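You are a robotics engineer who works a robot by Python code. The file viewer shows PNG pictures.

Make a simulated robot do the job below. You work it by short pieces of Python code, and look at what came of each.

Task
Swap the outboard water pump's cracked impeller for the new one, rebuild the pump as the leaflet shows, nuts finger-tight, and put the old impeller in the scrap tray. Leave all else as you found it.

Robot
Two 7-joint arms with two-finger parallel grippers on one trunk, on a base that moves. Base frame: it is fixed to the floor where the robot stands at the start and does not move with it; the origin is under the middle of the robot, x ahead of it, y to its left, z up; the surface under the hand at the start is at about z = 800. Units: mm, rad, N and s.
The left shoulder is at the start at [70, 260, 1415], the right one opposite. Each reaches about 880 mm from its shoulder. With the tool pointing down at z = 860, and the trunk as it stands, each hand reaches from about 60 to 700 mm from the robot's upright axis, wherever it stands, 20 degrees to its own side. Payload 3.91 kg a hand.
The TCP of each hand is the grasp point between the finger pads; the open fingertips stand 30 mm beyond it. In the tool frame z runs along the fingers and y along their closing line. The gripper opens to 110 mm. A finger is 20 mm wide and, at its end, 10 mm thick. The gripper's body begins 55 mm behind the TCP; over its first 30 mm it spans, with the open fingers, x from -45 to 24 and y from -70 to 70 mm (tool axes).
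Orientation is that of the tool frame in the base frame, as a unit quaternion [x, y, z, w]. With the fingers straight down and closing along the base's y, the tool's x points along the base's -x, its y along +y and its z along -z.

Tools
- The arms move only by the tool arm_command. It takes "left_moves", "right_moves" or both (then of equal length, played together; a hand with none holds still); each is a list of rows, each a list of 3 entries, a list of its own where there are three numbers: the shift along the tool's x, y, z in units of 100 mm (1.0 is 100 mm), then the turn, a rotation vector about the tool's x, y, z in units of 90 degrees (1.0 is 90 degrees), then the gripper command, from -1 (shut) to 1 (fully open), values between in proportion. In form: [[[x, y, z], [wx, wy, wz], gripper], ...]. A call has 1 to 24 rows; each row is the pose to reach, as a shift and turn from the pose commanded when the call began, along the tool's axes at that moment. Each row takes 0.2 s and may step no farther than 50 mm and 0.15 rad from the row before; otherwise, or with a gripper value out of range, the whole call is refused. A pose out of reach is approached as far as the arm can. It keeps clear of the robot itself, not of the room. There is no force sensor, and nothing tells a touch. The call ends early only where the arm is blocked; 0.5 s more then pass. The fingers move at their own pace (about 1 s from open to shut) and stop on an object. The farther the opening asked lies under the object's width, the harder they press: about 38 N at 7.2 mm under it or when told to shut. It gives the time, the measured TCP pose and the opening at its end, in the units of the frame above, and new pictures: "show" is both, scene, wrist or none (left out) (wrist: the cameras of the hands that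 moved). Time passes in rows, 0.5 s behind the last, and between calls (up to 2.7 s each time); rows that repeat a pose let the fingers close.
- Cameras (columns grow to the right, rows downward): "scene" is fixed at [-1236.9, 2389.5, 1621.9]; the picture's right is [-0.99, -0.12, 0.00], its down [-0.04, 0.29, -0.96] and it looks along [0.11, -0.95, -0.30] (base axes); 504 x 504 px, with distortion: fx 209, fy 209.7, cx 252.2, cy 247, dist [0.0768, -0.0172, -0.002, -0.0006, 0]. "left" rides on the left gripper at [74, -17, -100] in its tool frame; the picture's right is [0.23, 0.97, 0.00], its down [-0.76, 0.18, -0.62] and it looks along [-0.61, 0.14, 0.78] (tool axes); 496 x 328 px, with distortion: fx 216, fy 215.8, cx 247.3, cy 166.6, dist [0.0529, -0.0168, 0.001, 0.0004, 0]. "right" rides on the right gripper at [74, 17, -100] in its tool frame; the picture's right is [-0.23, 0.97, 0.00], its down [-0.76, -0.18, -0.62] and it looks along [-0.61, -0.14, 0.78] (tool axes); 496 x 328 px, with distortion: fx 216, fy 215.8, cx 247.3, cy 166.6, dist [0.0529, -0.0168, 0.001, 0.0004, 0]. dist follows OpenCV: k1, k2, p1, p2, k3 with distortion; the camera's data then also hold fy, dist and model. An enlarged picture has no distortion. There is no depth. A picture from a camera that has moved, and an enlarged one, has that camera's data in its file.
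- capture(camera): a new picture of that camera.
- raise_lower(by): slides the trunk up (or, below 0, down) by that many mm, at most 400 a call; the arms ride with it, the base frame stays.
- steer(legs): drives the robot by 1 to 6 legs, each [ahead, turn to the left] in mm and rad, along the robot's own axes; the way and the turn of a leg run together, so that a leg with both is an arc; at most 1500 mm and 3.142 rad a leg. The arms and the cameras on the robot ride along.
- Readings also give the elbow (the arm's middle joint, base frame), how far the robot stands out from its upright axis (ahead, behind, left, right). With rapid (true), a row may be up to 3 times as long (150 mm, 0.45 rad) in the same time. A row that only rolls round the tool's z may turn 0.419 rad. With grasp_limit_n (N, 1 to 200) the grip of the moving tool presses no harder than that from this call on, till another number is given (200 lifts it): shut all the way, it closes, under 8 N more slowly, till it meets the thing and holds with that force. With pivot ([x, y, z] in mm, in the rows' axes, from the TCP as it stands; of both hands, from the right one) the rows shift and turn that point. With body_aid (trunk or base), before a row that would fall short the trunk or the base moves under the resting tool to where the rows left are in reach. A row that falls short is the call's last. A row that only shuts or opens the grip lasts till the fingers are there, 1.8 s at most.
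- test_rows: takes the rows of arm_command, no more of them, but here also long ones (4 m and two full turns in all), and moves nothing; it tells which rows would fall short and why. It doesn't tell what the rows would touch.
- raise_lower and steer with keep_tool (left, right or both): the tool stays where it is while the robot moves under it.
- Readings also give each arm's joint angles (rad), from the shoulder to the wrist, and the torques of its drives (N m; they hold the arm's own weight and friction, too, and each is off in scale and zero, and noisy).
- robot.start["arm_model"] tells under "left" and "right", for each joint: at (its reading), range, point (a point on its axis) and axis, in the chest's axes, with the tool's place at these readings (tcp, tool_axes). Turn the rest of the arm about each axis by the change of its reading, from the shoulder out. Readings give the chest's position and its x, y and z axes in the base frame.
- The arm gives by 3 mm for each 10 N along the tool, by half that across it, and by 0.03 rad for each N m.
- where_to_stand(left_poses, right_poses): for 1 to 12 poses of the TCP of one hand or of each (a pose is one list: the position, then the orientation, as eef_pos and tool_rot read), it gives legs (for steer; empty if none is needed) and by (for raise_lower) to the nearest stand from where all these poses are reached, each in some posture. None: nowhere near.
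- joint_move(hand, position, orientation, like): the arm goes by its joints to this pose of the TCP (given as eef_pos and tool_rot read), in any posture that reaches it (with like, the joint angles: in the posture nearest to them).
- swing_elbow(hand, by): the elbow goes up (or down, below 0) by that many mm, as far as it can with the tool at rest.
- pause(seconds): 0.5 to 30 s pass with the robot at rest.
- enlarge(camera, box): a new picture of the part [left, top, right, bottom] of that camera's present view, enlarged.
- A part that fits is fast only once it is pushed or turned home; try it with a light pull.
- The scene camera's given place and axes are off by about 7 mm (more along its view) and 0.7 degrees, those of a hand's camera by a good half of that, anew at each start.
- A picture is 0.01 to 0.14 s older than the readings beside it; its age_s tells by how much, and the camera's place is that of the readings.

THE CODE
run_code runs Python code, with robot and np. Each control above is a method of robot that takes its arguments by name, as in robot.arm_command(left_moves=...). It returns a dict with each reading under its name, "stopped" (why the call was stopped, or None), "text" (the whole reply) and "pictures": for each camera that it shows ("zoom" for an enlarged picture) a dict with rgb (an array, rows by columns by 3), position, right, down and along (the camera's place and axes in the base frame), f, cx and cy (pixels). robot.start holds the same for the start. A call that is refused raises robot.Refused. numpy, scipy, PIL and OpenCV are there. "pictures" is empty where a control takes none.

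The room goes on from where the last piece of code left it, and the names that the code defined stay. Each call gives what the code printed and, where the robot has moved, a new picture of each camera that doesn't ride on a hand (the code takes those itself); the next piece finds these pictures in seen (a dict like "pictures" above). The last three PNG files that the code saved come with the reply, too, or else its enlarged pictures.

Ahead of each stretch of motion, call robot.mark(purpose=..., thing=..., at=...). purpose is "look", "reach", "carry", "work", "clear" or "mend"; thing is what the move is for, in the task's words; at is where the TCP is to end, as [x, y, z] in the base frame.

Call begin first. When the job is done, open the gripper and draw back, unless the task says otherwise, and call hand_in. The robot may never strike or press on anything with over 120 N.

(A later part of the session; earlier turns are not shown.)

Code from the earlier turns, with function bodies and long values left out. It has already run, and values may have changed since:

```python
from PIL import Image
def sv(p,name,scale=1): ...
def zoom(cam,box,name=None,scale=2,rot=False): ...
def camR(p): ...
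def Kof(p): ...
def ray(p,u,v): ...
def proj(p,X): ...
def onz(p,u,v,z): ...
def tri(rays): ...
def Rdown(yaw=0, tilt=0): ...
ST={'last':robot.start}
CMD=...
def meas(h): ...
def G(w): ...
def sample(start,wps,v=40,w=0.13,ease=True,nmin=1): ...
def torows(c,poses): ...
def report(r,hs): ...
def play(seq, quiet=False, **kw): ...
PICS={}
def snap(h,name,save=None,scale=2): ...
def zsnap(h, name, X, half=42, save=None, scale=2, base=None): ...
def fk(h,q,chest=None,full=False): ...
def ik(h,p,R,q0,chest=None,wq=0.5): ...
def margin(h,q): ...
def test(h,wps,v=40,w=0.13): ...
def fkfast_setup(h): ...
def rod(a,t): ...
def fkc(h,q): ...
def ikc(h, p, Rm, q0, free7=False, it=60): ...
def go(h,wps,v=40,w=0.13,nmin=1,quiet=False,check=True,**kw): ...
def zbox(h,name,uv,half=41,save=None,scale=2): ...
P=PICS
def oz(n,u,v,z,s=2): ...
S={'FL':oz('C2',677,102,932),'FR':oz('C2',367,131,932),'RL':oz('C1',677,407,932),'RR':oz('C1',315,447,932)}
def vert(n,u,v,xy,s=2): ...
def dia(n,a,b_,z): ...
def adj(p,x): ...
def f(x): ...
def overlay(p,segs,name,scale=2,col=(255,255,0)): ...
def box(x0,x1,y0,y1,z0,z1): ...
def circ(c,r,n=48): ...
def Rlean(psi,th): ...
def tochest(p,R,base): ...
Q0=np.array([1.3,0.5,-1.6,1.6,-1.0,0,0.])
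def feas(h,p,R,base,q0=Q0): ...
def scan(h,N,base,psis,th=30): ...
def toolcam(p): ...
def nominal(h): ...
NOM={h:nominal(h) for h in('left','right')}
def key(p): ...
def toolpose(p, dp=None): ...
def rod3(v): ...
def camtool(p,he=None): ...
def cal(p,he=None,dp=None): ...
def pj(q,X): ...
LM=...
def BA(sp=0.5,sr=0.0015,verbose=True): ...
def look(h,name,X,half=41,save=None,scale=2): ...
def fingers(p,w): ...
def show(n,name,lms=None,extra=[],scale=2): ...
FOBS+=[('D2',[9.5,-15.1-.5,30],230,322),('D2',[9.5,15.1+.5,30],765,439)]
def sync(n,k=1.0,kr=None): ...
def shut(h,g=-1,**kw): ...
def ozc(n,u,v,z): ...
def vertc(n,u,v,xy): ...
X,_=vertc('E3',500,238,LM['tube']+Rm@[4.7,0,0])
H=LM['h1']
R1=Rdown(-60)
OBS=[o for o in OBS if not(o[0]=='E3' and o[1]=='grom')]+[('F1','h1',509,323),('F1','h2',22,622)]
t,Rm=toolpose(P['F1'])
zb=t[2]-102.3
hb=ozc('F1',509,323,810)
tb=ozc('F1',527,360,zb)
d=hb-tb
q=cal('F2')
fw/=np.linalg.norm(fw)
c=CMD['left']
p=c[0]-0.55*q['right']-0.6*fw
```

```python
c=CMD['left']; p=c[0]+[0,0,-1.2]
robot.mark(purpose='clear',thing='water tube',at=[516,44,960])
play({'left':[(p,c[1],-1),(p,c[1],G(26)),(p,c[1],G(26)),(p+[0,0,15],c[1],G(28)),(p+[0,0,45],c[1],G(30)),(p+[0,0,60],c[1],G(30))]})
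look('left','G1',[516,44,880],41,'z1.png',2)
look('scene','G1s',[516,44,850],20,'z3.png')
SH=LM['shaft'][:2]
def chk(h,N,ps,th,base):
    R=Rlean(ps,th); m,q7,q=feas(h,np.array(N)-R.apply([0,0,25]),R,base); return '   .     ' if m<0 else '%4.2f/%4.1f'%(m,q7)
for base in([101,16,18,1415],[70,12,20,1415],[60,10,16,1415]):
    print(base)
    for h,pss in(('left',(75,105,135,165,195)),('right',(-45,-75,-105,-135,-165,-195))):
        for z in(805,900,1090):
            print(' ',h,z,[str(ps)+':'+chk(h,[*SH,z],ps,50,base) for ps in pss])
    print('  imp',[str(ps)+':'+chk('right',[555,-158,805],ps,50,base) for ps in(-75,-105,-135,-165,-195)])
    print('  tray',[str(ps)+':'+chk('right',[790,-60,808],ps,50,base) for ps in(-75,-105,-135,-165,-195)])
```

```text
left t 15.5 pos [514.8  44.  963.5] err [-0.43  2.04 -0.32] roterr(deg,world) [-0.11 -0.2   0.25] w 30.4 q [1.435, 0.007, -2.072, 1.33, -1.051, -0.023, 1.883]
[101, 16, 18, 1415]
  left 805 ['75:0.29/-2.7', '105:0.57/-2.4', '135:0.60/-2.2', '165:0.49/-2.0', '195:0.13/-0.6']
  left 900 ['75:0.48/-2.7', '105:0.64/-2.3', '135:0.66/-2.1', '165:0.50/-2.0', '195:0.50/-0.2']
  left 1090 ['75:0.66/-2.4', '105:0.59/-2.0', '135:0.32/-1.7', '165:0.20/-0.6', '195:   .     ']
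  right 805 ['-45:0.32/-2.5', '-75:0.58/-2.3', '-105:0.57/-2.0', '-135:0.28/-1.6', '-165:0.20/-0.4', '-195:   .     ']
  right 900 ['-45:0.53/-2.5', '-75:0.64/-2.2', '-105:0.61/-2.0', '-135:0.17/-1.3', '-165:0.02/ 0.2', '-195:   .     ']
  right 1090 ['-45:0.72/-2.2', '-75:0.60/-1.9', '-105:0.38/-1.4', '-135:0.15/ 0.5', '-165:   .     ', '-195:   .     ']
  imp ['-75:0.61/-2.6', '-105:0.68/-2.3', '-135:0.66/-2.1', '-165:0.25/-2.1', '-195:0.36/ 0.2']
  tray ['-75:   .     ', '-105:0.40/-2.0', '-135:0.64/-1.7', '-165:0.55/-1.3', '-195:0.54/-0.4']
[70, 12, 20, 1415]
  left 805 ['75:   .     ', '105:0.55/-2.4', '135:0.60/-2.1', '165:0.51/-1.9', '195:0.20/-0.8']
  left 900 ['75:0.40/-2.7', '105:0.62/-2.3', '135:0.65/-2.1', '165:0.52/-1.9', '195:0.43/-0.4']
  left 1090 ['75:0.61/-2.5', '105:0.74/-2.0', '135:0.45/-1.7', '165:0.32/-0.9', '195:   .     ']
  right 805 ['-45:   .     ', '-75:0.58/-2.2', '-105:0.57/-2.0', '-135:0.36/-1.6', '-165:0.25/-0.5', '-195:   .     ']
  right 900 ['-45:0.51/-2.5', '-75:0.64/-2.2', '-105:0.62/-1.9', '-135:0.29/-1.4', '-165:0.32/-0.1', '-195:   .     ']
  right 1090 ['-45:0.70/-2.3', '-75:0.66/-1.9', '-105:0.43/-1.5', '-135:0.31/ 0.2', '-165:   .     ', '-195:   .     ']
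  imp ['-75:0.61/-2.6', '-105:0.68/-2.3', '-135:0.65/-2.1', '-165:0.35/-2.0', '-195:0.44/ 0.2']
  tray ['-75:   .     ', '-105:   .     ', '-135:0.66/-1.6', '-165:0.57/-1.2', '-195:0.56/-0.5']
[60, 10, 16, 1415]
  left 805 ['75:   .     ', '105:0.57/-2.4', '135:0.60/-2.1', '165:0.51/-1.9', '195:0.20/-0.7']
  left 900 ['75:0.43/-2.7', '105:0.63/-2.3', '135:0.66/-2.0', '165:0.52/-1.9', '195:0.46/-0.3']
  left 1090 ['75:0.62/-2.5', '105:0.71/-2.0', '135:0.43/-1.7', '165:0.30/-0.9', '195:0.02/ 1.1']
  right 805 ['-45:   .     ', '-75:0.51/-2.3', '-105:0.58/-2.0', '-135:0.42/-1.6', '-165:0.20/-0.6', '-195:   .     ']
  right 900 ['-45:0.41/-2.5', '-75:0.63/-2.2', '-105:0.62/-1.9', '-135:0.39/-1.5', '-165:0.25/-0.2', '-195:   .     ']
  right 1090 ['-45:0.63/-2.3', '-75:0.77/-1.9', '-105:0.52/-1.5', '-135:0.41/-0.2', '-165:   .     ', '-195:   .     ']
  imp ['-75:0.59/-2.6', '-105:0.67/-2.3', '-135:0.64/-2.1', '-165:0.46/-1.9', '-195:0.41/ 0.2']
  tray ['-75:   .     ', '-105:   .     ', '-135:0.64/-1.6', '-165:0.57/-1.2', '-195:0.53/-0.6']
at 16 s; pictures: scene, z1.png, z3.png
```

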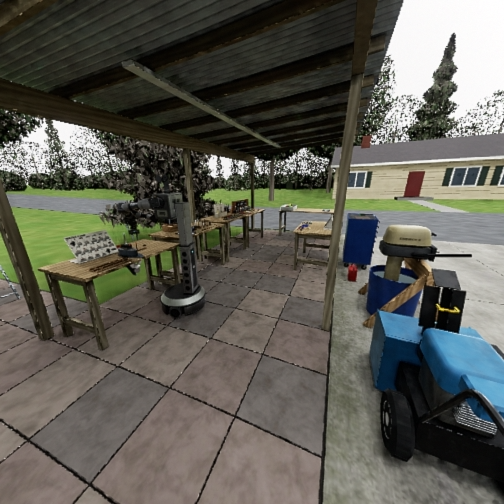

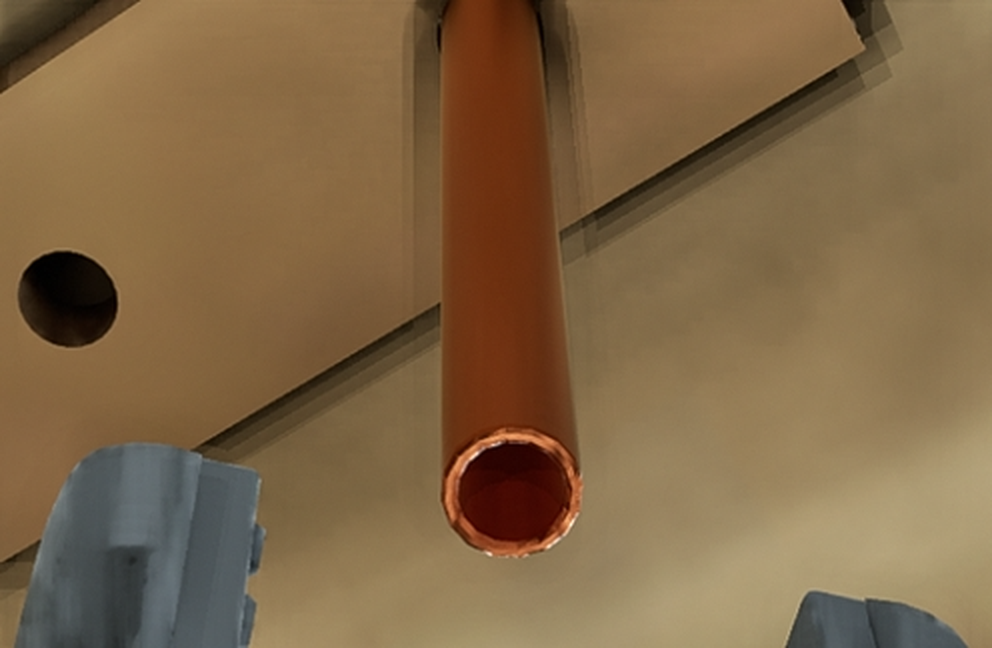

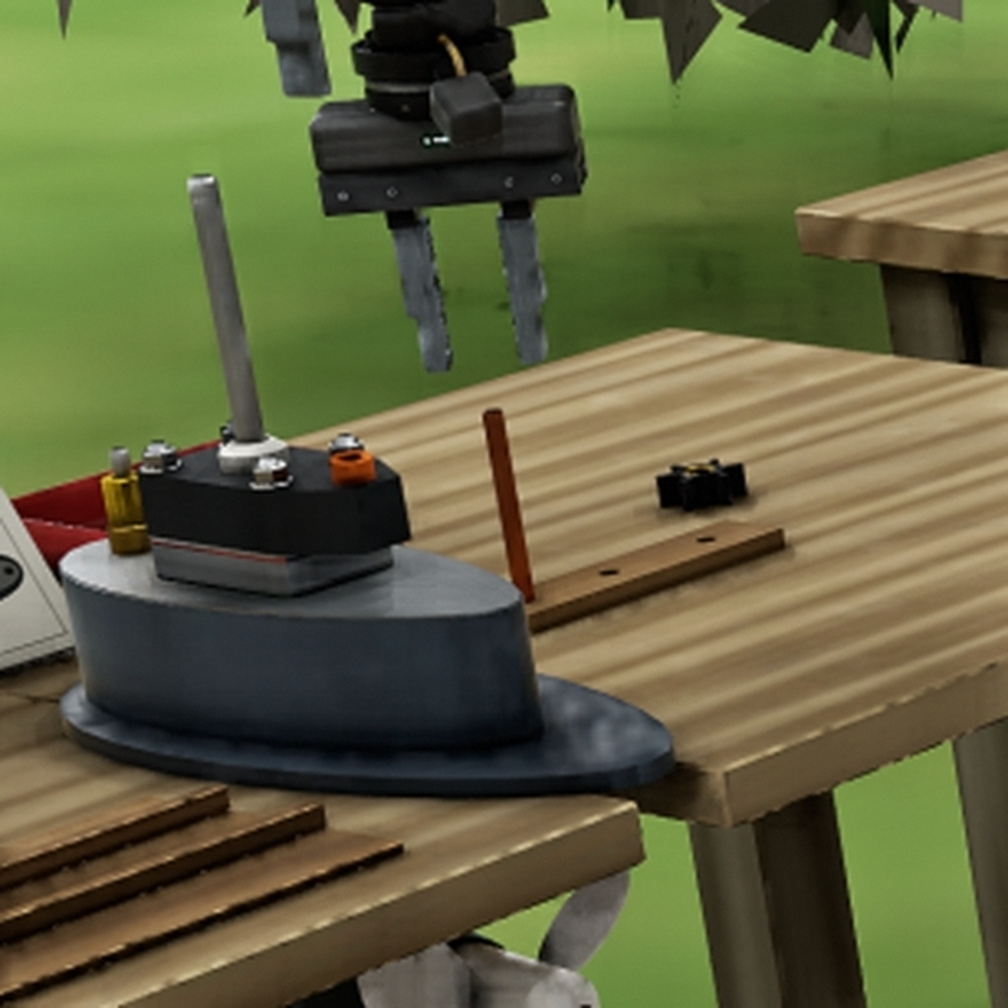

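```python
def boxpts(x0,x1,y0,y1,z0,z1,st=3.):
    g=lambda a,b_:np.linspace(a,b_,max(2,int(np.ceil(abs(b_-a)/st))+1))
    X,Y,Z=np.meshgrid(g(x0,x1),g(y0,y1),g(z0,z1),indexing='ij'); m=np.zeros(X.shape,bool)
    m[[0,-1]]=True;m[:,[0,-1]]=True;m[:,:,[0,-1]]=True
    return np.c_[X[m],Y[m],Z[m]]
def cylpts(r,z0,z1): return np.concatenate([circ([0,0,z],r,60) for z in np.linspace(z0,z1,int(abs(z1-z0)/5)+2)])
_F=boxpts(-10,10,0,10,4,30,2.);_U=boxpts(-11,11,0,18,-55,4)
_B=np.concatenate([boxpts(-45,24,-68,68,-90,-55,4.),cylpts(40,-135,-90),cylpts(55,-240,-135)])
def campts(h):
    t0,M0=NOM[h]; return boxpts(-17,17,-17,17,-28,3)@M0.T+t0
_C={h:campts(h) for h in NOM}
def handpts(h,w):
    f=lambda A:np.concatenate([A+[0,w/2,0],(A+[0,w/2,0])*[1,-1,1]])
    return {'tip':f(_F),'finger':f(_U),'body':_B,'cam':_C[h]}
AX=np.radians(-15.0); EU=np.array([np.cos(AX),np.sin(AX),0]); EV=np.array([-np.sin(AX),np.cos(AX),0])
def pumpxy(u,v,z=0): return np.array([SH[0],SH[1],z])+u*EU+v*EV
def sd_cyl(X,c,r,z0,z1):
    a=np.hypot(X[:,0]-c[0],X[:,1]-c[1])-r; b_=np.maximum(z0-X[:,2],X[:,2]-z1)
    return np.hypot(np.maximum(a,0),np.maximum(b_,0))+np.minimum(np.maximum(a,b_),0)
def sd_box(X,u0,u1,v0,v1,z0,z1):
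    D=X-[SH[0],SH[1],0]; u=D@EU;v=D@EV; d=np.c_[np.maximum(u0-u,u-u1),np.maximum(v0-v,v-v1),np.maximum(z0-X[:,2],X[:,2]-z1)]
    return np.linalg.norm(np.maximum(d,0),axis=1)+np.minimum(d.max(1),0)
WORLD={'shaft':('c',SH,6.2,870,1062.5),'grom':('c',LM['tube'][:2],9,900,938),'shift':('c',LM['shift'][:2],10,870,923),'tube':('c',[516,44],5,800,909),
 'housing':('b',-82,47,-30,30,889,924),'ring':('c',SH,14,923,932.5),'case':('b',-150,115,-48,48,800,874),'plate':('b',-235,120,-70,70,800,812),'table':('b',-300,600,-700,800,700,800),
 **{k:('c',LM[k][:2],8.5,923,937.5) for k in S}}
def leaflet_sd(X):
    D=X-[SH[0],SH[1],800]; u=D@EU-195; v=D@EV; n=np.array([-np.cos(np.radians(35)),np.sin(np.radians(35))])
    return np.maximum(np.maximum(u*n[0]+D[:,2]*n[1],-40-v),D[:,2]-260)
def clear(h,poses,skip=(),top=4,verbose=True):
    best={}
    for i,(p,R,g) in enumerate(poses):
        w=max((g+1)*55,ST.get('held_'+h,0)); M=R.as_matrix()
        for part,A in handpts(h,w).items():
            X=A@M.T+p
            for k,o in list(WORLD.items())+[('leaflet',None)]:
                if k in skip: continue
                d=(leaflet_sd(X) if o is None else sd_cyl(X,*o[1:]) if o[0]=='c' else sd_box(X,*o[1:])).min()
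                if k not in best or d<best[k][0]: best[k]=(round(float(d),1),part,i)
    o=sorted(best.items(),key=lambda x:x[1][0])[:top]
    if verbose: print('clear',h,o)
    return o[0][1][0]
base=[70,12,20,1415]
for k in S:
    be=np.degrees(np.arctan2(*(LM[k][:2]-SH)[::-1])); ps=be+np.arange(-100,101,20)
    print(k,' '.join('%9.0f'%x for x in ps))
    for h in('left','right'): print(h[0],' ',scan(h,[*LM[k][:2],928],base,ps))
wp=[([500,55,1030],Rdown(-100),G(35)),([470,85,1090],Rdown(-165,-25),G(40)),([445,112,1110],Rlean(-230,50),G(44))]
clear('left',sample(CMD['left'],wp)); test('left',wp)
print(ikc('right',np.array([420,-200,1120-1415.]),Rlean(-110,30).as_matrix(),Q0)[:3])
```

```text
FL       -86       -66       -46       -26        -6        14        34        54        74        94       114
l       .         .         .         .         .         .         .      0.10/-2.9 0.42/-2.7 0.55/-2.3 0.61/-2.0
r    0.63/-1.8 0.59/-2.1 0.47/-2.4 0.29/-2.8    .         .         .         .         .         .         .     
FR      -144      -124      -104       -84       -64       -44       -24        -4        16        36        56
l    0.16/ 0.4 0.03/ 0.6    .         .         .         .         .         .         .         .      0.23/-2.9
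r    0.54/-0.5 0.66/-1.1 0.65/-1.5 0.64/-1.8 0.60/-2.1 0.52/-2.5 0.39/-2.8 0.18/ 3.0    .         .         .     
RL        36        56        76        96       116       136       156       176       196       216       236
l       .      0.40/-2.9 0.52/-2.6 0.59/-2.3 0.64/-2.0 0.66/-1.7 0.66/-1.3 0.64/-0.7 0.34/ 0.1 0.20/ 0.7 0.13/ 1.0
r       .         .         .         .         .         .         .      0.00/ 0.6 0.14/ 0.3 0.33/-0.3 0.48/-0.9
RR      -266      -246      -226      -206      -186      -166      -146      -126      -106       -86       -66
l    0.59/-2.2 0.64/-1.9 0.66/-1.6 0.65/-1.2 0.57/-0.6 0.29/ 0.2 0.15/ 0.7 0.05/ 1.0    .         .         .     
r       .         .         .         .      0.01/ 0.8 0.14/ 0.5 0.33/-0.1 0.55/-0.8 0.65/-1.3 0.65/-1.7 0.62/-2.0
clear left [('tube', (32.0, 'tip', 0)), ('shaft', (66.7, 'cam', 3)), ('FR', (97.2, 'finger', 0)), ('housing', (98.5, 'tip', 0))]
every row is in reach
(array([ 1.5 ,  0.94, -1.76,  2.29, -0.88, -0.23, -1.57]), np.float64(2.8803799412846795e-13), np.float64(0.2190478391863624))
at 16 s; pictures: scene
```

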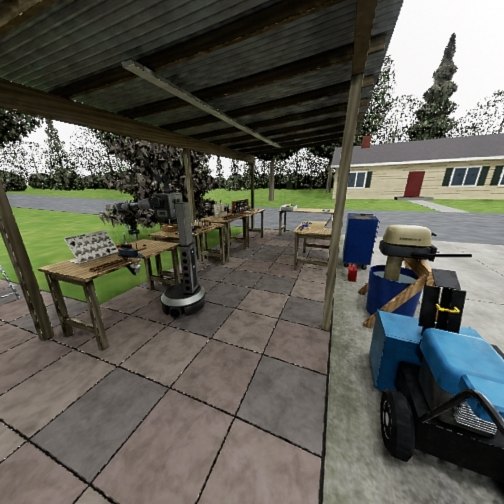

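```python
robot.mark(purpose='reach',thing='white ring on the shaft',at=[527,196,940])
go('left',wp,w=0.145)
robot.mark(purpose='reach',thing='nuts',at=[450,-190,1090])
Rr0=Rlean(-110,30); pr0=np.array([450,-190,1090.])
qlike=ikc('right',pr0-[0,0,1415],Rr0.as_matrix(),Q0)[0]; print(qlike)
r=robot.joint_move(hand='right',position=pr0.tolist(),orientation=Rr0.as_quat().tolist(),like=qlike.tolist()); ST['last']=r
print(r['text'])
CMD['right']=[pr0,Rr0,CMD['right'][2]]
```

```text
left t 21.2 pos [ 444.2  110.8 1110. ] err [-0.8 -1.2  0. ] roterr(deg,world) [ 0.06 -0.16  0.17] w 44.1 q [1.316, 0.81, -1.908, 2.316, -0.25, -0.75, -1.62]
[ 1.45  0.88 -1.79  2.15 -0.81 -0.22 -1.66]
t: 24.8
left_eef_pos: [444.4, 110.6, 1110.1]
left_tool_rot: [0.821, -0.382, 0.384, 0.177]
left_grip_width: 44.1
left_joint angles: [1.332, 0.808, -1.908, 2.325, -0.265, -0.75, -1.597]
left_joint torques: [15.0, -0.13, 7.31, 3.49, 1.58, -0.09, -0.03]
left_elbow: [342.1, 512.4, 1335.5]
right_eef_pos: [450.2, -189.6, 1089.9]
right_tool_rot: [0.791, 0.554, 0.211, -0.15]
right_grip_width: 98.3
right_joint angles: [1.435, 0.88, -1.765, 2.152, -0.827, -0.22, -1.66]
right_joint torques: [19.91, 2.61, 9.42, 2.25, 0.47, 0.08, 0.03]
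right_elbow: [331.6, -531.7, 1370.9]
trunk travel left (down, up): [-925.0, 15.0]
robot x, y, heading: [4.0, 0.5, -0.0]
stands out: [514.0, 284.0, 588.0, 603.0]
chest position: [0.2, 0.5, 1414.4]
chest axes: [[1.0, 0.0, -0.0004], [0.0, 1.0, -0.0002], [0.0004, 0.0002, 1.0]]
at 25 s; pictures: scene
```

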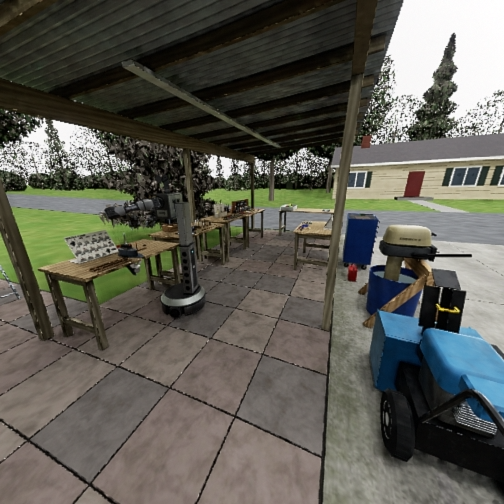

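```python
snap('right','Hr','a.png'); snap('left','Hl','b.png')
look('right','Hr1',[555,-158,815],41); look('right','Hr2',[505,-5,830],60); look('left','Hl1',[500,205,935],45)
ims=[Image.fromarray(P[n]['rgb']) for n in('Hr1','Hr2','Hl1')]
show('Hr2','z1.png')
robot.mark(purpose='reach',thing='water pump',at=[463,262,1110])
r=robot.steer(legs=[[85,0.33]]); ST['last']=r; print(r['text'])
```

```text
Hr2 h1 435 8
Hr2 h2 511 268
t: 29.1
left_eef_pos: [465.3, 212.2, 1110.3]
left_tool_rot: [0.858, -0.29, 0.402, 0.133]
left_grip_width: 44.1
left_joint angles: [1.332, 0.808, -1.908, 2.325, -0.265, -0.75, -1.597]
left_joint torques: [15.41, 0.27, 7.25, 3.5, 1.53, -0.13, 0.01]
left_elbow: [276.0, 581.6, 1335.9]
right_eef_pos: [536.6, -81.6, 1089.7]
right_tool_rot: [0.726, 0.637, 0.194, -0.172]
right_grip_width: 98.3
right_joint angles: [1.435, 0.88, -1.765, 2.152, -0.829, -0.22, -1.658]
right_joint torques: [20.22, 2.85, 10.21, 1.81, 0.46, 0.12, 0.06]
right_elbow: [495.4, -442.3, 1370.9]
trunk travel left (down, up): [-924.0, 16.0]
robot x, y, heading: [53.9, 5.1, 0.216]
stands out: [514.0, 284.0, 588.0, 603.0]
chest position: [56.8, 6.1, 1414.2]
chest axes: [[0.9762, 0.217, -0.0001], [-0.217, 0.9762, 0.0], [0.0001, 0.0, 1.0]]
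stopped in leg 1: the robot was blocked (the scanner: something stands in the base's way); the commanded pose is now the measured one
at 29 s; pictures: scene, a.png, b.png, z1.png
```

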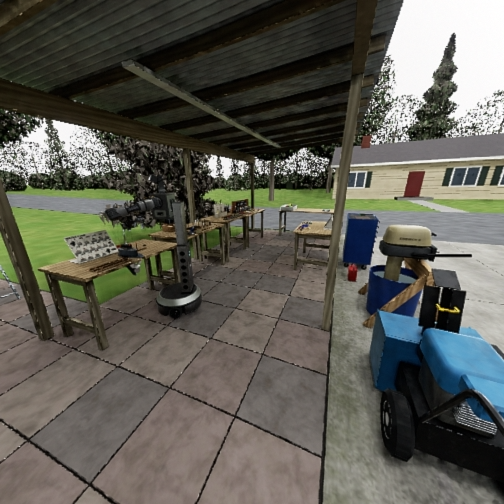

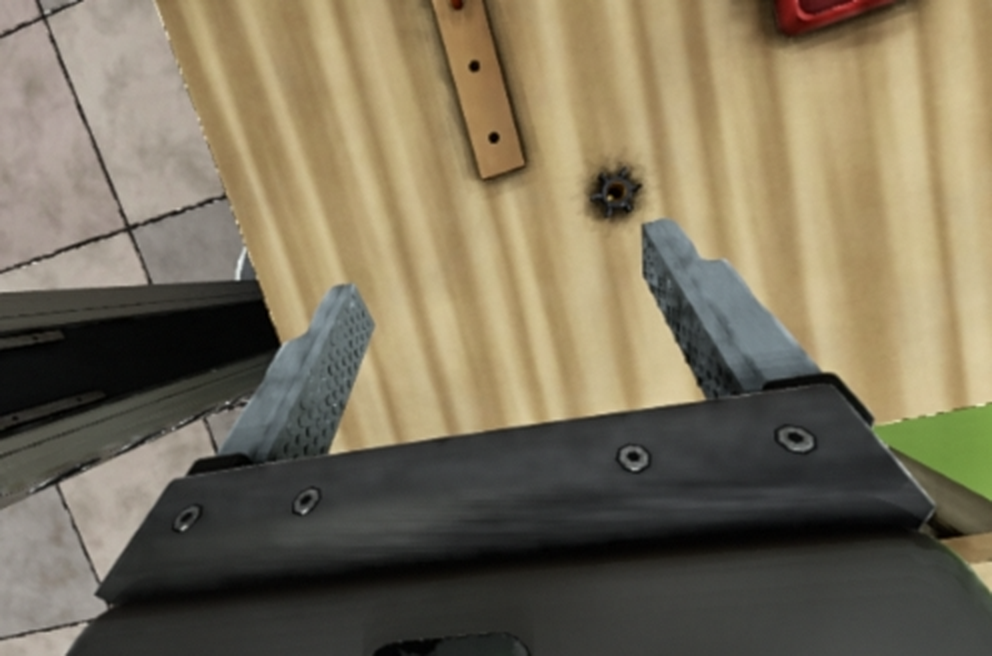

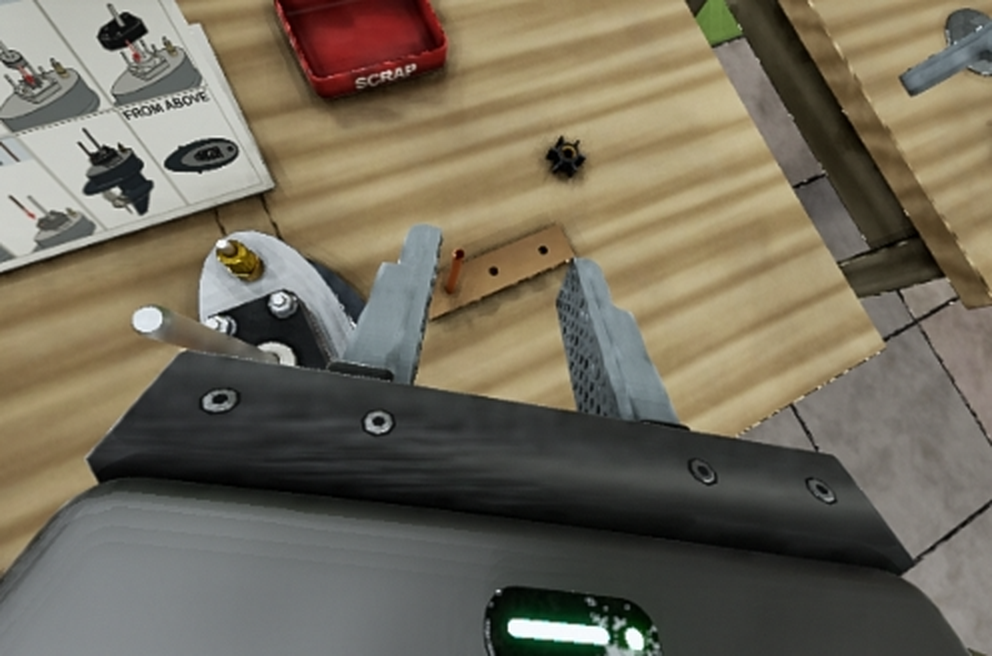

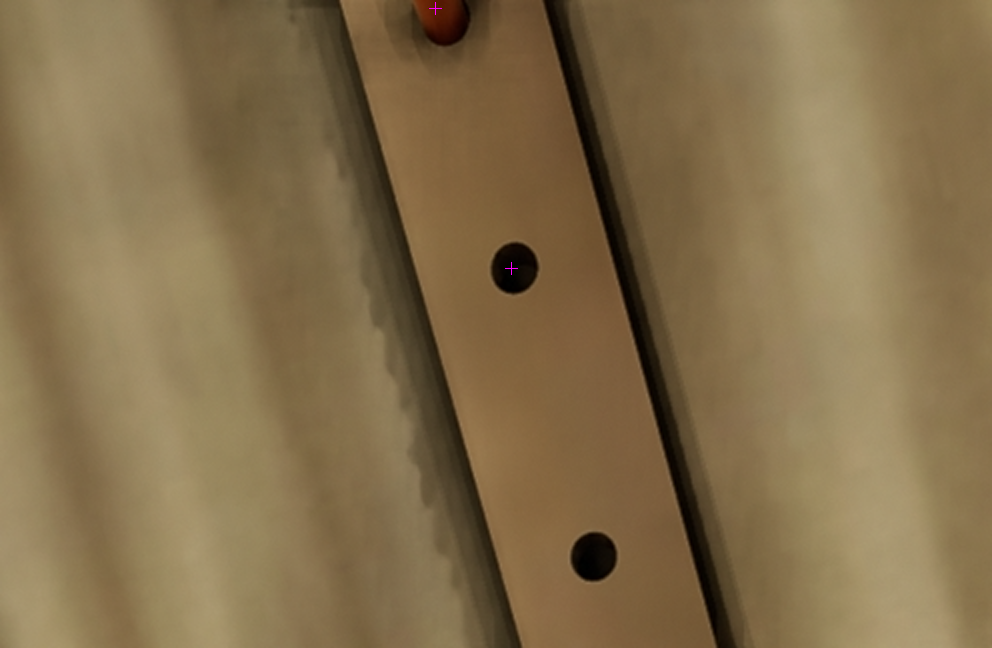

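```python
for h in('left','right'): CMD[h][0],CMD[h][1]=meas(h)
z=zbox('scene','Is',(175,290),35,'z1.png')
for base in([57,6,12.5,1415],[57,6,19,1415]):
    print('BASE',base)
    for k in S:
        be=np.degrees(np.arctan2(*(LM[k][:2]-SH)[::-1])); ps=be+np.arange(-100,101,20)
        print(k,' '.join('%9.0f'%x for x in ps))
        for h in('left','right'): print(h[0],' ',scan(h,[*LM[k][:2],928],base,ps))
    for h,pss in(('left',(75,105,135,165,195)),('right',(-45,-75,-105,-135,-165,-195))):
        for z in(900,1090):
            print(' ',h,z,[str(ps)+':'+chk(h,[*SH,z],ps,50,base) for ps in pss])
    print('  tray',[str(ps)+':'+chk('right',[790,-60,808],ps,50,base) for ps in(-75,-105,-135,-165,-195)])
```

```text
BASE [57, 6, 12.5, 1415]
FL       -86       -66       -46       -26        -6        14        34        54        74        94       114
l       .         .         .         .         .         .         .      0.26/-3.0 0.47/-2.6 0.57/-2.3 0.63/-2.0
r    0.44/-1.8 0.35/-2.2 0.18/-2.4    .         .         .         .         .         .         .         .     
FR      -144      -124      -104       -84       -64       -44       -24        -4        16        36        56
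l    0.22/ 0.5 0.12/ 0.8 0.03/ 1.0    .         .         .         .         .         .      0.14/ 2.9 0.35/-2.9
r    0.42/-0.7 0.52/-1.2 0.56/-1.6 0.55/-1.9 0.47/-2.2 0.32/-2.5 0.10/-2.8    .         .         .         .     
RL        36        56        76        96       116       136       156       176       196       216       236
l    0.05/ 2.7 0.44/-2.9 0.54/-2.6 0.61/-2.3 0.65/-2.0 0.66/-1.7 0.60/-1.3 0.59/-0.7 0.32/ 0.2 0.21/ 0.8 0.16/ 1.1
r       .         .         .         .         .         .         .         .      0.08/-0.1 0.24/-0.6 0.35/-1.1
RR      -266      -246      -226      -206      -186      -166      -146      -126      -106       -86       -66
l    0.61/-2.2 0.65/-1.9 0.64/-1.6 0.58/-1.2 0.56/-0.6 0.28/ 0.3 0.18/ 0.9 0.13/ 1.1 0.09/ 1.3 0.03/ 1.5    .     
r       .         .         .         .         .      0.12/ 0.2 0.30/-0.4 0.43/-1.0 0.51/-1.4 0.52/-1.8 0.47/-2.1
  left 900 ['75:0.46/-2.7', '105:0.64/-2.3', '135:0.67/-2.1', '165:0.52/-1.9', '195:0.49/-0.2']
  left 1090 ['75:0.64/-2.5', '105:0.66/-2.0', '135:0.38/-1.7', '165:0.25/-0.9', '195:0.03/ 1.2']
  right 900 ['-45:0.26/-2.5', '-75:0.58/-2.2', '-105:0.62/-1.9', '-135:0.44/-1.5', '-165:0.19/-0.3', '-195:   .     ']
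  right 1090 ['-45:0.52/-2.3', '-75:0.73/-1.9', '-105:0.59/-1.5', '-135:0.44/-0.5', '-165:   .     ', '-195:   .     ']
  tray ['-75:   .     ', '-105:   .     ', '-135:0.45/-1.6', '-165:0.58/-1.2', '-195:0.37/-0.8']
BASE [57, 6, 19, 1415]
FL       -86       -66       -46       -26        -6        14        34        54        74        94       114
l       .         .         .         .         .         .         .      0.04/-2.9 0.40/-2.7 0.54/-2.3 0.61/-2.0
r    0.60/-1.8 0.54/-2.1 0.41/-2.5 0.18/-2.7    .         .         .         .         .         .         .     
FR      -144      -124      -104       -84       -64       -44       -24        -4        16        36        56
l    0.19/ 0.3 0.05/ 0.6    .         .         .         .         .         .         .         .      0.19/-2.9
r    0.53/-0.6 0.65/-1.1 0.65/-1.5 0.63/-1.8 0.59/-2.2 0.50/-2.5 0.32/-2.8    .         .         .         .     
RL        36        56        76        96       116       136       156       176       196       216       236
l    0.11/ 2.6 0.38/-2.9 0.51/-2.6 0.59/-2.3 0.64/-2.0 0.66/-1.7 0.66/-1.3 0.65/-0.8 0.36/ 0.0 0.22/ 0.6 0.14/ 0.9
r       .         .         .         .         .         .         .      0.01/ 0.5 0.15/ 0.1 0.33/-0.4 0.46/-1.0
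RR      -266      -246      -226      -206      -186      -166      -146      -126      -106       -86       -66
l    0.59/-2.3 0.64/-2.0 0.66/-1.6 0.66/-1.3 0.60/-0.7 0.31/ 0.1 0.18/ 0.7 0.08/ 1.0 0.02/ 1.2    .         .     
r       .         .         .         .      0.02/ 0.7 0.15/ 0.4 0.36/-0.2 0.54/-0.9 0.63/-1.4 0.65/-1.7 0.62/-2.0
  left 900 ['75:0.37/-2.7', '105:0.62/-2.3', '135:0.65/-2.0', '165:0.53/-1.8', '195:0.42/-0.4']
  left 1090 ['75:0.59/-2.5', '105:0.78/-2.1', '135:0.48/-1.7', '165:0.35/-1.0', '195:0.04/ 1.0']
  right 900 ['-45:0.48/-2.5', '-75:0.64/-2.2', '-105:0.62/-1.9', '-135:0.36/-1.4', '-165:0.30/-0.2', '-195:   .     ']
  right 1090 ['-45:0.67/-2.3', '-75:0.73/-1.9', '-105:0.49/-1.5', '-135:0.38/-0.1', '-165:   .     ', '-195:   .     ']
  tray ['-75:   .     ', '-105:   .     ', '-135:0.66/-1.6', '-165:0.57/-1.2', '-195:0.57/-0.5']
at 29 s; pictures: z1.png
```

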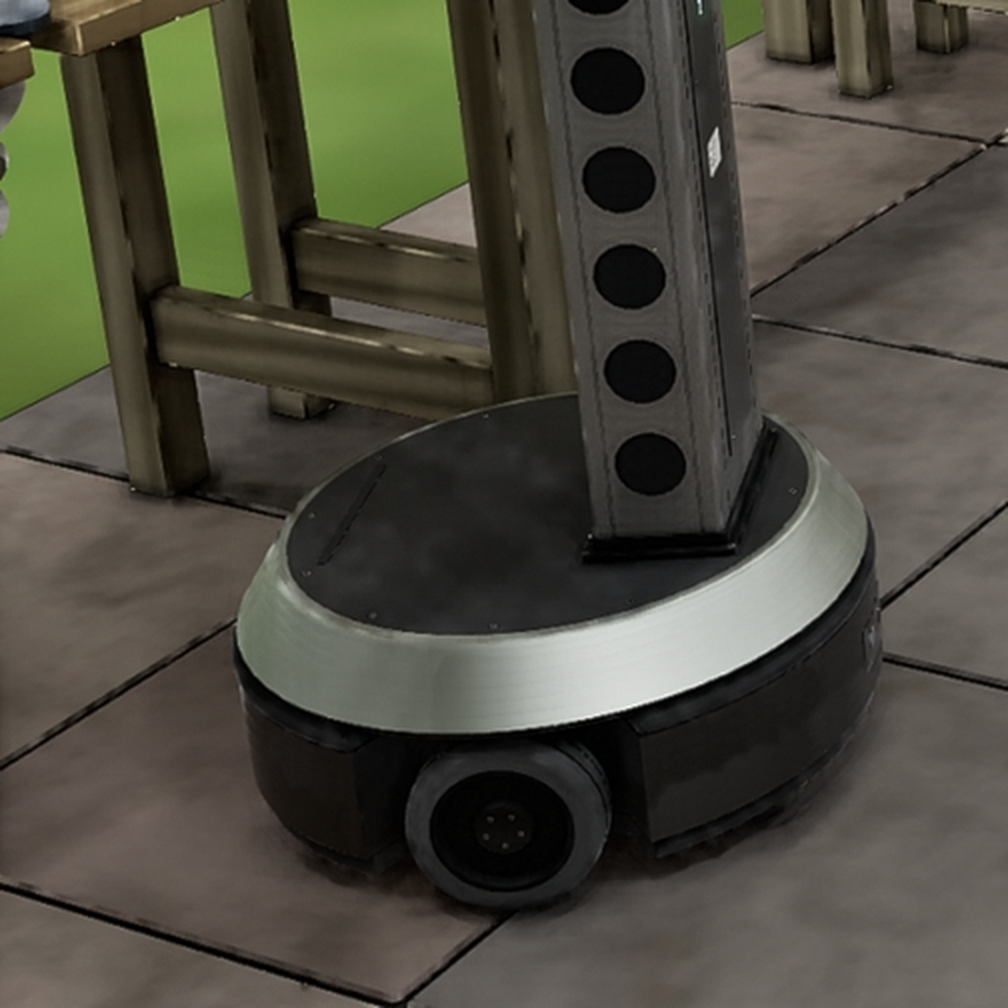

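```python
snap('left','J','a.png')
look('left','J1',[560,190,950],50); show('J1','z1.png')
look('right','J2',[512,30,850],50); show('J2','z2.png')
```

```text
J1 shift 436 52
J1 shaft 615 151
J1 FL 372 370
J1 FR 646 327
J2 h1 544 290
J2 h2 571 583
at 29 s; pictures: a.png, z1.png, z2.png
```

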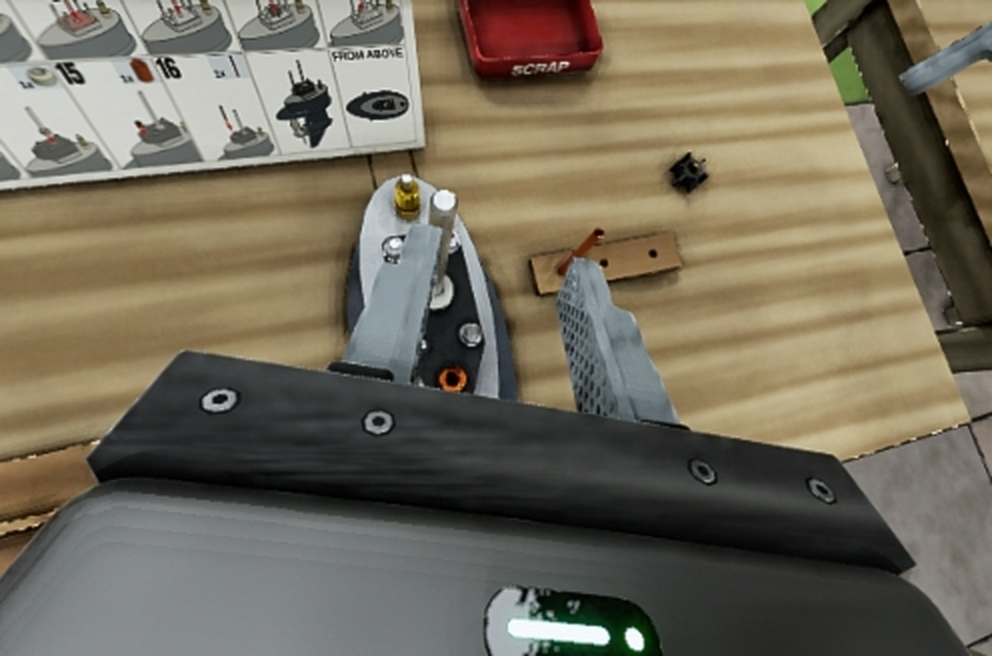

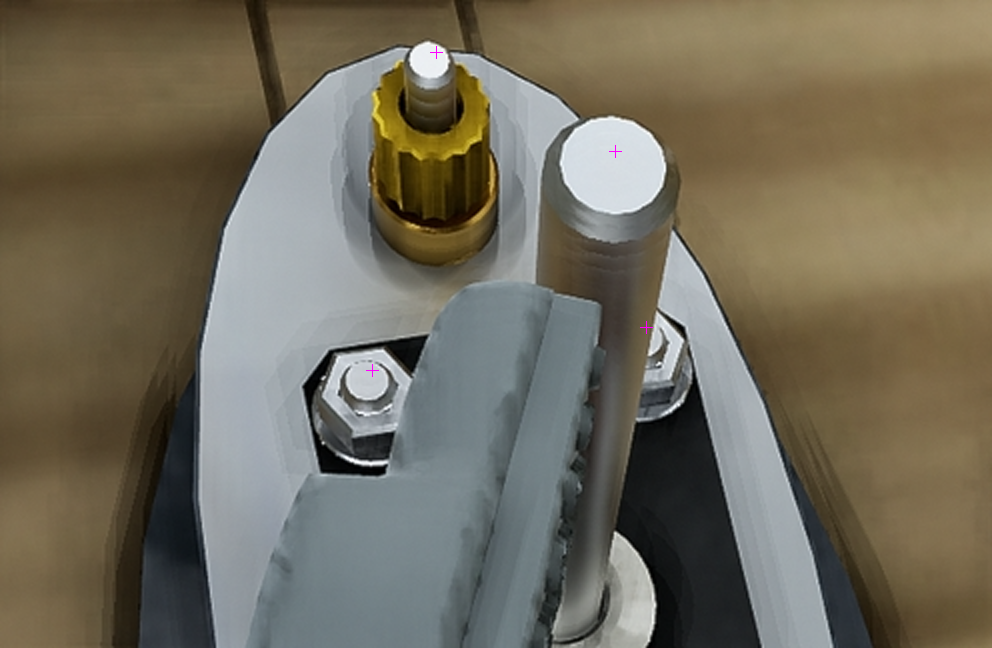

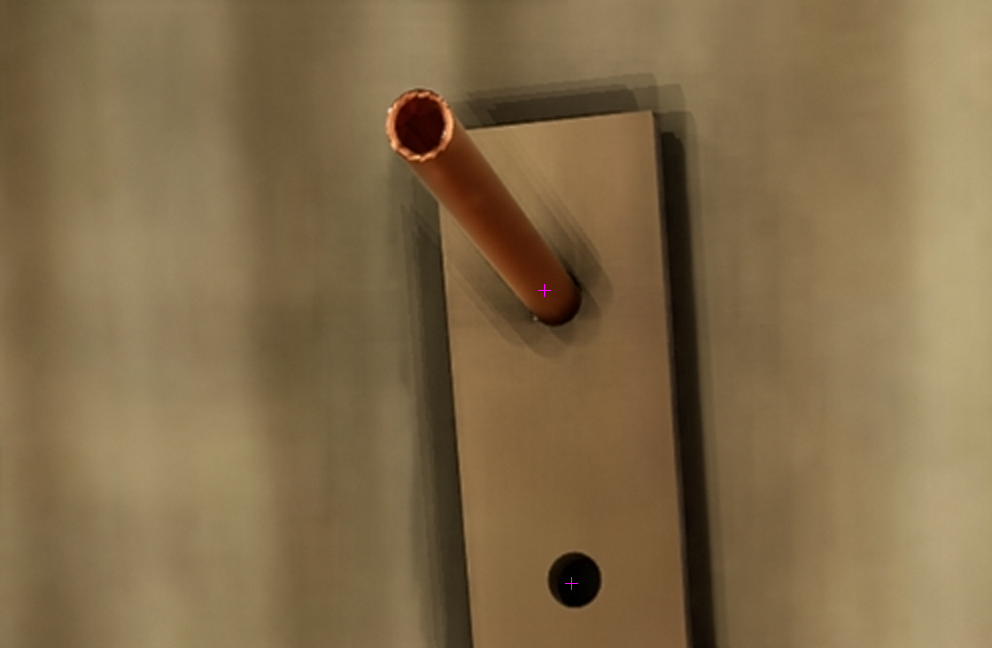

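```python
from scipy.ndimage import map_coordinates,gaussian_filter
def findcirc(n,X,r,rng=14,sign=1,q=None,arc=None):
    # centre (2x pixels) of a level circle near its predicted place; sign 1: bright inside, -1 dark, 0 either
    p=PICS[n]; q=cal(p) if q is None else q; g=gaussian_filter(p['rgb'].astype(float).mean(2),0.6)
    c=proj(q,X)[0]; E=proj(q,circ(X,r,49)[:-1])-c; N=E/np.linalg.norm(E,axis=1)[:,None]
    def score(D):
        a=c+D[:,None,:]+E[None]-N*1.0-0.25; b_=a+2*N
        d=map_coordinates(g,[a[...,1],a[...,0]],order=1,mode='nearest')-map_coordinates(g,[b_[...,1],b_[...,0]],order=1,mode='nearest')
        d=np.abs(d) if sign==0 else d*sign
        return (np.sign(d)*np.sqrt(np.abs(d))).mean(1)
    gr=lambda R_,s:np.stack(np.meshgrid(np.arange(-R_,R_+1e-6,s),np.arange(-R_,R_+1e-6,s)),-1).reshape(-1,2)
    D=gr(rng,1.); D0=D[score(D).argmax()]; D=D0+gr(1.,.1); s=score(D); return (c+D[s.argmax()])*2,float(s.max())
RAD={'FL':3.0,'FR':3.0,'RL':3.0,'RR':3.0,'shaft':4.6,'shift':2.8}
for n,l in(('J1','FL'),('J1','shaft'),('J1','shift'),('D2','RL'),('D2','RR'),('C2','shaft'),('C2','FL'),('C2','shift'),('Hl1','FR')): print(n,l,findcirc(n,LM[l],RAD[l]))
zbox('right','Jf1',(178,160),41,'z1.png'); zbox('right','Jf2',(328,128),41,'z2.png')
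Image.fromarray(P['Hr1']['rgb']).resize((992,648),Image.LANCZOS).save('z3.png')
```

```text
J1 FL (array([366.89, 381.09]), 8.287095915969644)
J1 shaft (array([612.74, 164.86]), 9.688729065965292)
J1 shift (array([428.75,  59.59]), 9.252500654996078)
D2 RL (array([697.71, 239.44]), 9.387257100639067)
D2 RR (array([282.46, 286.81]), 9.134737685934526)
C2 shaft (array([438.87, 590.59]), 8.437229279430651)
C2 FL (array([674.83, 100.28]), 6.9416087830215405)
C2 shift (array([569.34, 381.39]), 9.354824737240454)
Hl1 FR (array([ 428.46, -230.51]), 0.36396060499118715)
at 29 s; pictures: z1.png, z2.png, z3.png
```

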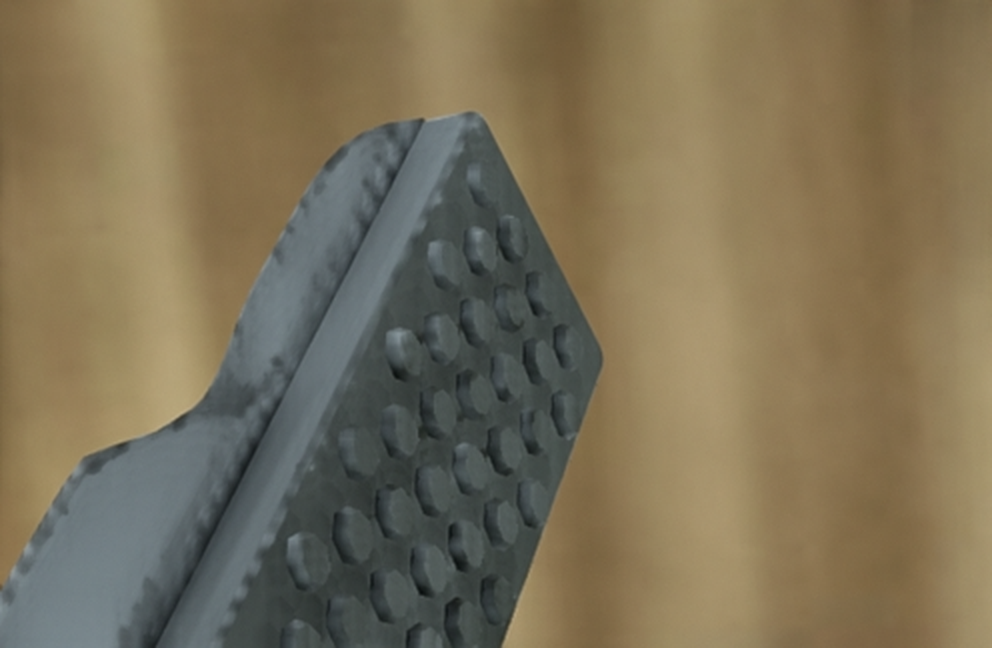

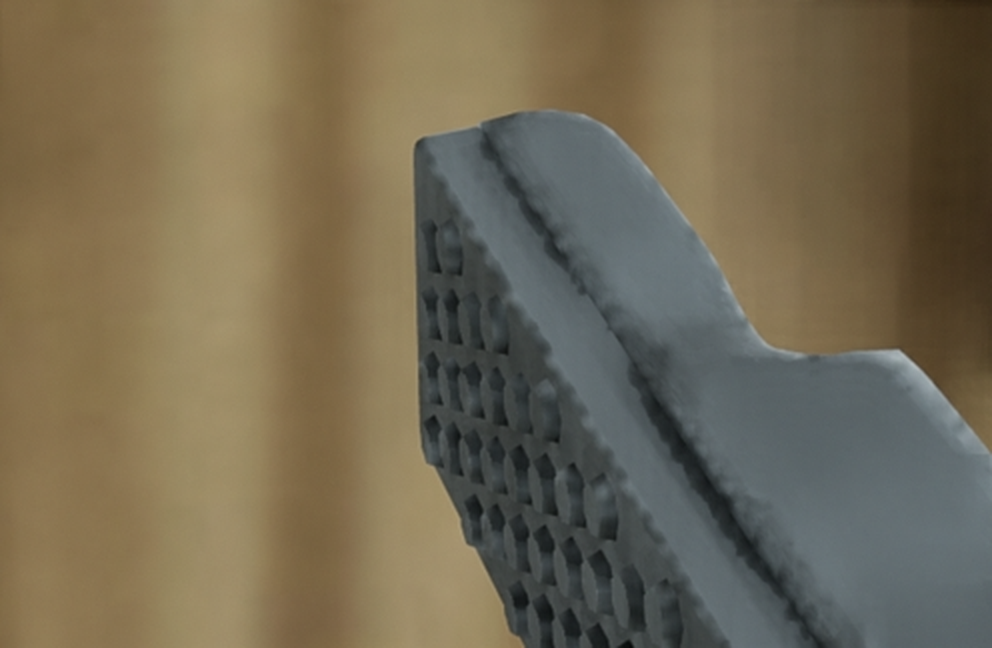

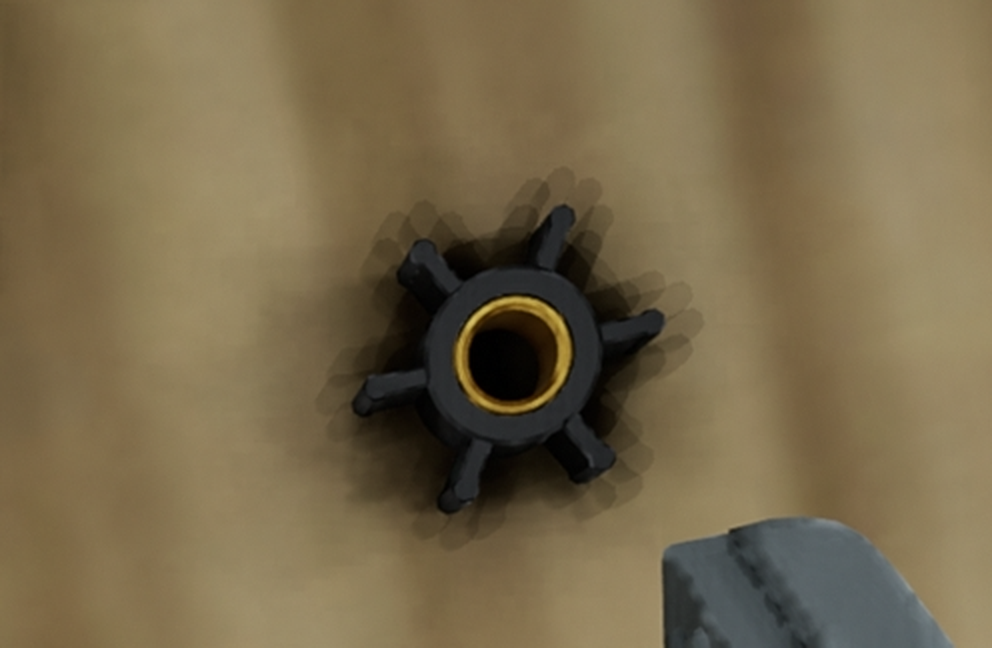

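```python
def addauto(n,ls,rng=14,thr=5.5):
    for l in ls:
        uv,s=findcirc(n,LM[l],RAD[l],rng); pr_=proj(cal(n),LM[l])[0]*2
        ok=s>thr and 10<uv[0]<982 and 10<uv[1]<638
        print(n,l,uv,round(s,1),'off',uv-pr_,'' if ok else 'SKIPPED')
        if ok: OBS.append((n,l,*uv))
addauto('J1',['FL','shaft','shift'])
OBS+=[('J2','h2',574,580),('J2','tube2',420,125),('G1','tube2',511,492),('Hr2','h2',514,268),('Hr2','h3',594,556),('C3','h3',284,260),('Hr1','imp',514,354),('C3','imp',166,590),('G1','h2',68,299)]
LM.update(tube2=np.array([516,44,908.]),h3=np.array([488,-62,810.]),imp=np.array([555,-158,818.]))
FOBS+=[('Jf1',[9.5,-49.15-.5,30],473,112),('Jf1',[-9.5,-49.15-.5,30],603,358),('Jf2',[9.5,49.15+.5,30],417,142)]
BA()
SH=LM['shaft'][:2].copy()
CORNER=np.array([-10,0,30.])
def cornerpose(xy,z,psi,th,fwd=1.0):
    R=Rlean(psi,th); d=np.array([np.cos(np.radians(psi)),np.sin(np.radians(psi)),0])
    return np.array([xy[0],xy[1],z])-fwd*d-R.apply(CORNER),R
sync('J1',1.0)
pg,Rg=cornerpose(SH,925.5,148,52)
back=np.array([np.cos(np.radians(148)),np.sin(np.radians(148)),0])
wp=[(pg+back*35+[0,0,90],Rg,G(44)),(pg+[0,0,22],Rg,G(42),25)]
clear('left',sample(CMD['left'],wp),top=5); clear('left',[(pg,Rg,G(42))],top=7)
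robot.mark(purpose='reach',thing='white ring on the shaft',at=list(pg))
go('left',wp)
look('left','K1',[*SH,935],62); show('K1','z1.png',extra=fingers(P['K1'],42)+[circ([*SH,932],14)])
look('scene','K1s',[*SH,970],25,'z2.png')
```

```text
J1 FL [366.89 381.09] 8.3 off [-5.4 11.2] 
J1 shaft [612.74 164.86] 9.7 off [-2.2 13.4] 
J1 shift [428.75  59.59] 9.3 off [-7.2  8. ] 
cost 18.2 n 48
left [ 0.03  0.24 -0.07] [-1.07 -2.65 -3.22] sd [0.33 0.25 0.49]
right [ 0.29 -0.2  -0.11] [3.64 0.64 0.19] sd [0.72 0.64 0.64]
  FL [566.36 206.93 937.62] [0.56 0.38 0.82]
  FR [556.01 168.33 937.62] [0.54 0.43 0.82]
  RL [496.58 225.5  937.62] [0.41 0.31 0.82]
  RR [486.19 186.91 937.62] [0.39 0.36 0.82]
  grom [463.03 214.47 939.8 ] [1.27 0.79 4.53]
  h1 [515.78  44.94 810.71] [0.51 0.59 1.22]
  h2 [503.01  -3.99 809.9 ] [0.51 0.88 1.68]
  h3 [487.62 -61.73 809.68] [0.61 1.05 1.66]
  imp [ 553.96 -158.87  816.08] [0.79 1.26 1.71]
  shaft [ 526.28  196.94 1062.77] [0.46 0.36 0.67]
  shift [615.24 173.   922.99] [0.81 0.55 1.1 ]
  tube [ 464.4   213.7  1024.51] [0.43 0.35 0.83]
  tube2 [515.74  44.48 908.5 ] [0.51 0.58 1.12]
pose corr [0.6, 0.4, 0.6, 0.4, 1.3, 0.0, 0.5, 0.5, 0.3, 0.5, 0.0, 0.2]
sync left [-0.33  0.08 -0.95] [-0.08 -0.08 -0.16]
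clear left [('shaft', (14.6, 'tip', 5)), ('ring', (16.5, 'tip', 5)), ('RR', (20.6, 'tip', 5)), ('FL', (22.0, 'tip', 5)), ('housing', (23.5, 'tip', 5))]
clear left [('housing', (1.5, 'tip', 0)), ('RR', (3.2, 'finger', 0)), ('ring', (6.8, 'tip', 0)), ('FL', (8.6, 'tip', 0)), ('RL', (12.8, 'finger', 0)), ('shaft', (14.6, 'tip', 0)), ('grom', (21.3, 'body', 0))]
left t 31.0 pos [512.2 205.5 972.5] err [-0.1  -0.17 -1.35] roterr(deg,world) [-0.09  0.07 -0.09] w 42.4 q [0.983, 0.674, -1.888, 1.901, 0.124, -0.616, -1.96]
at 31 s; pictures: scene, z1.png, z2.png
```

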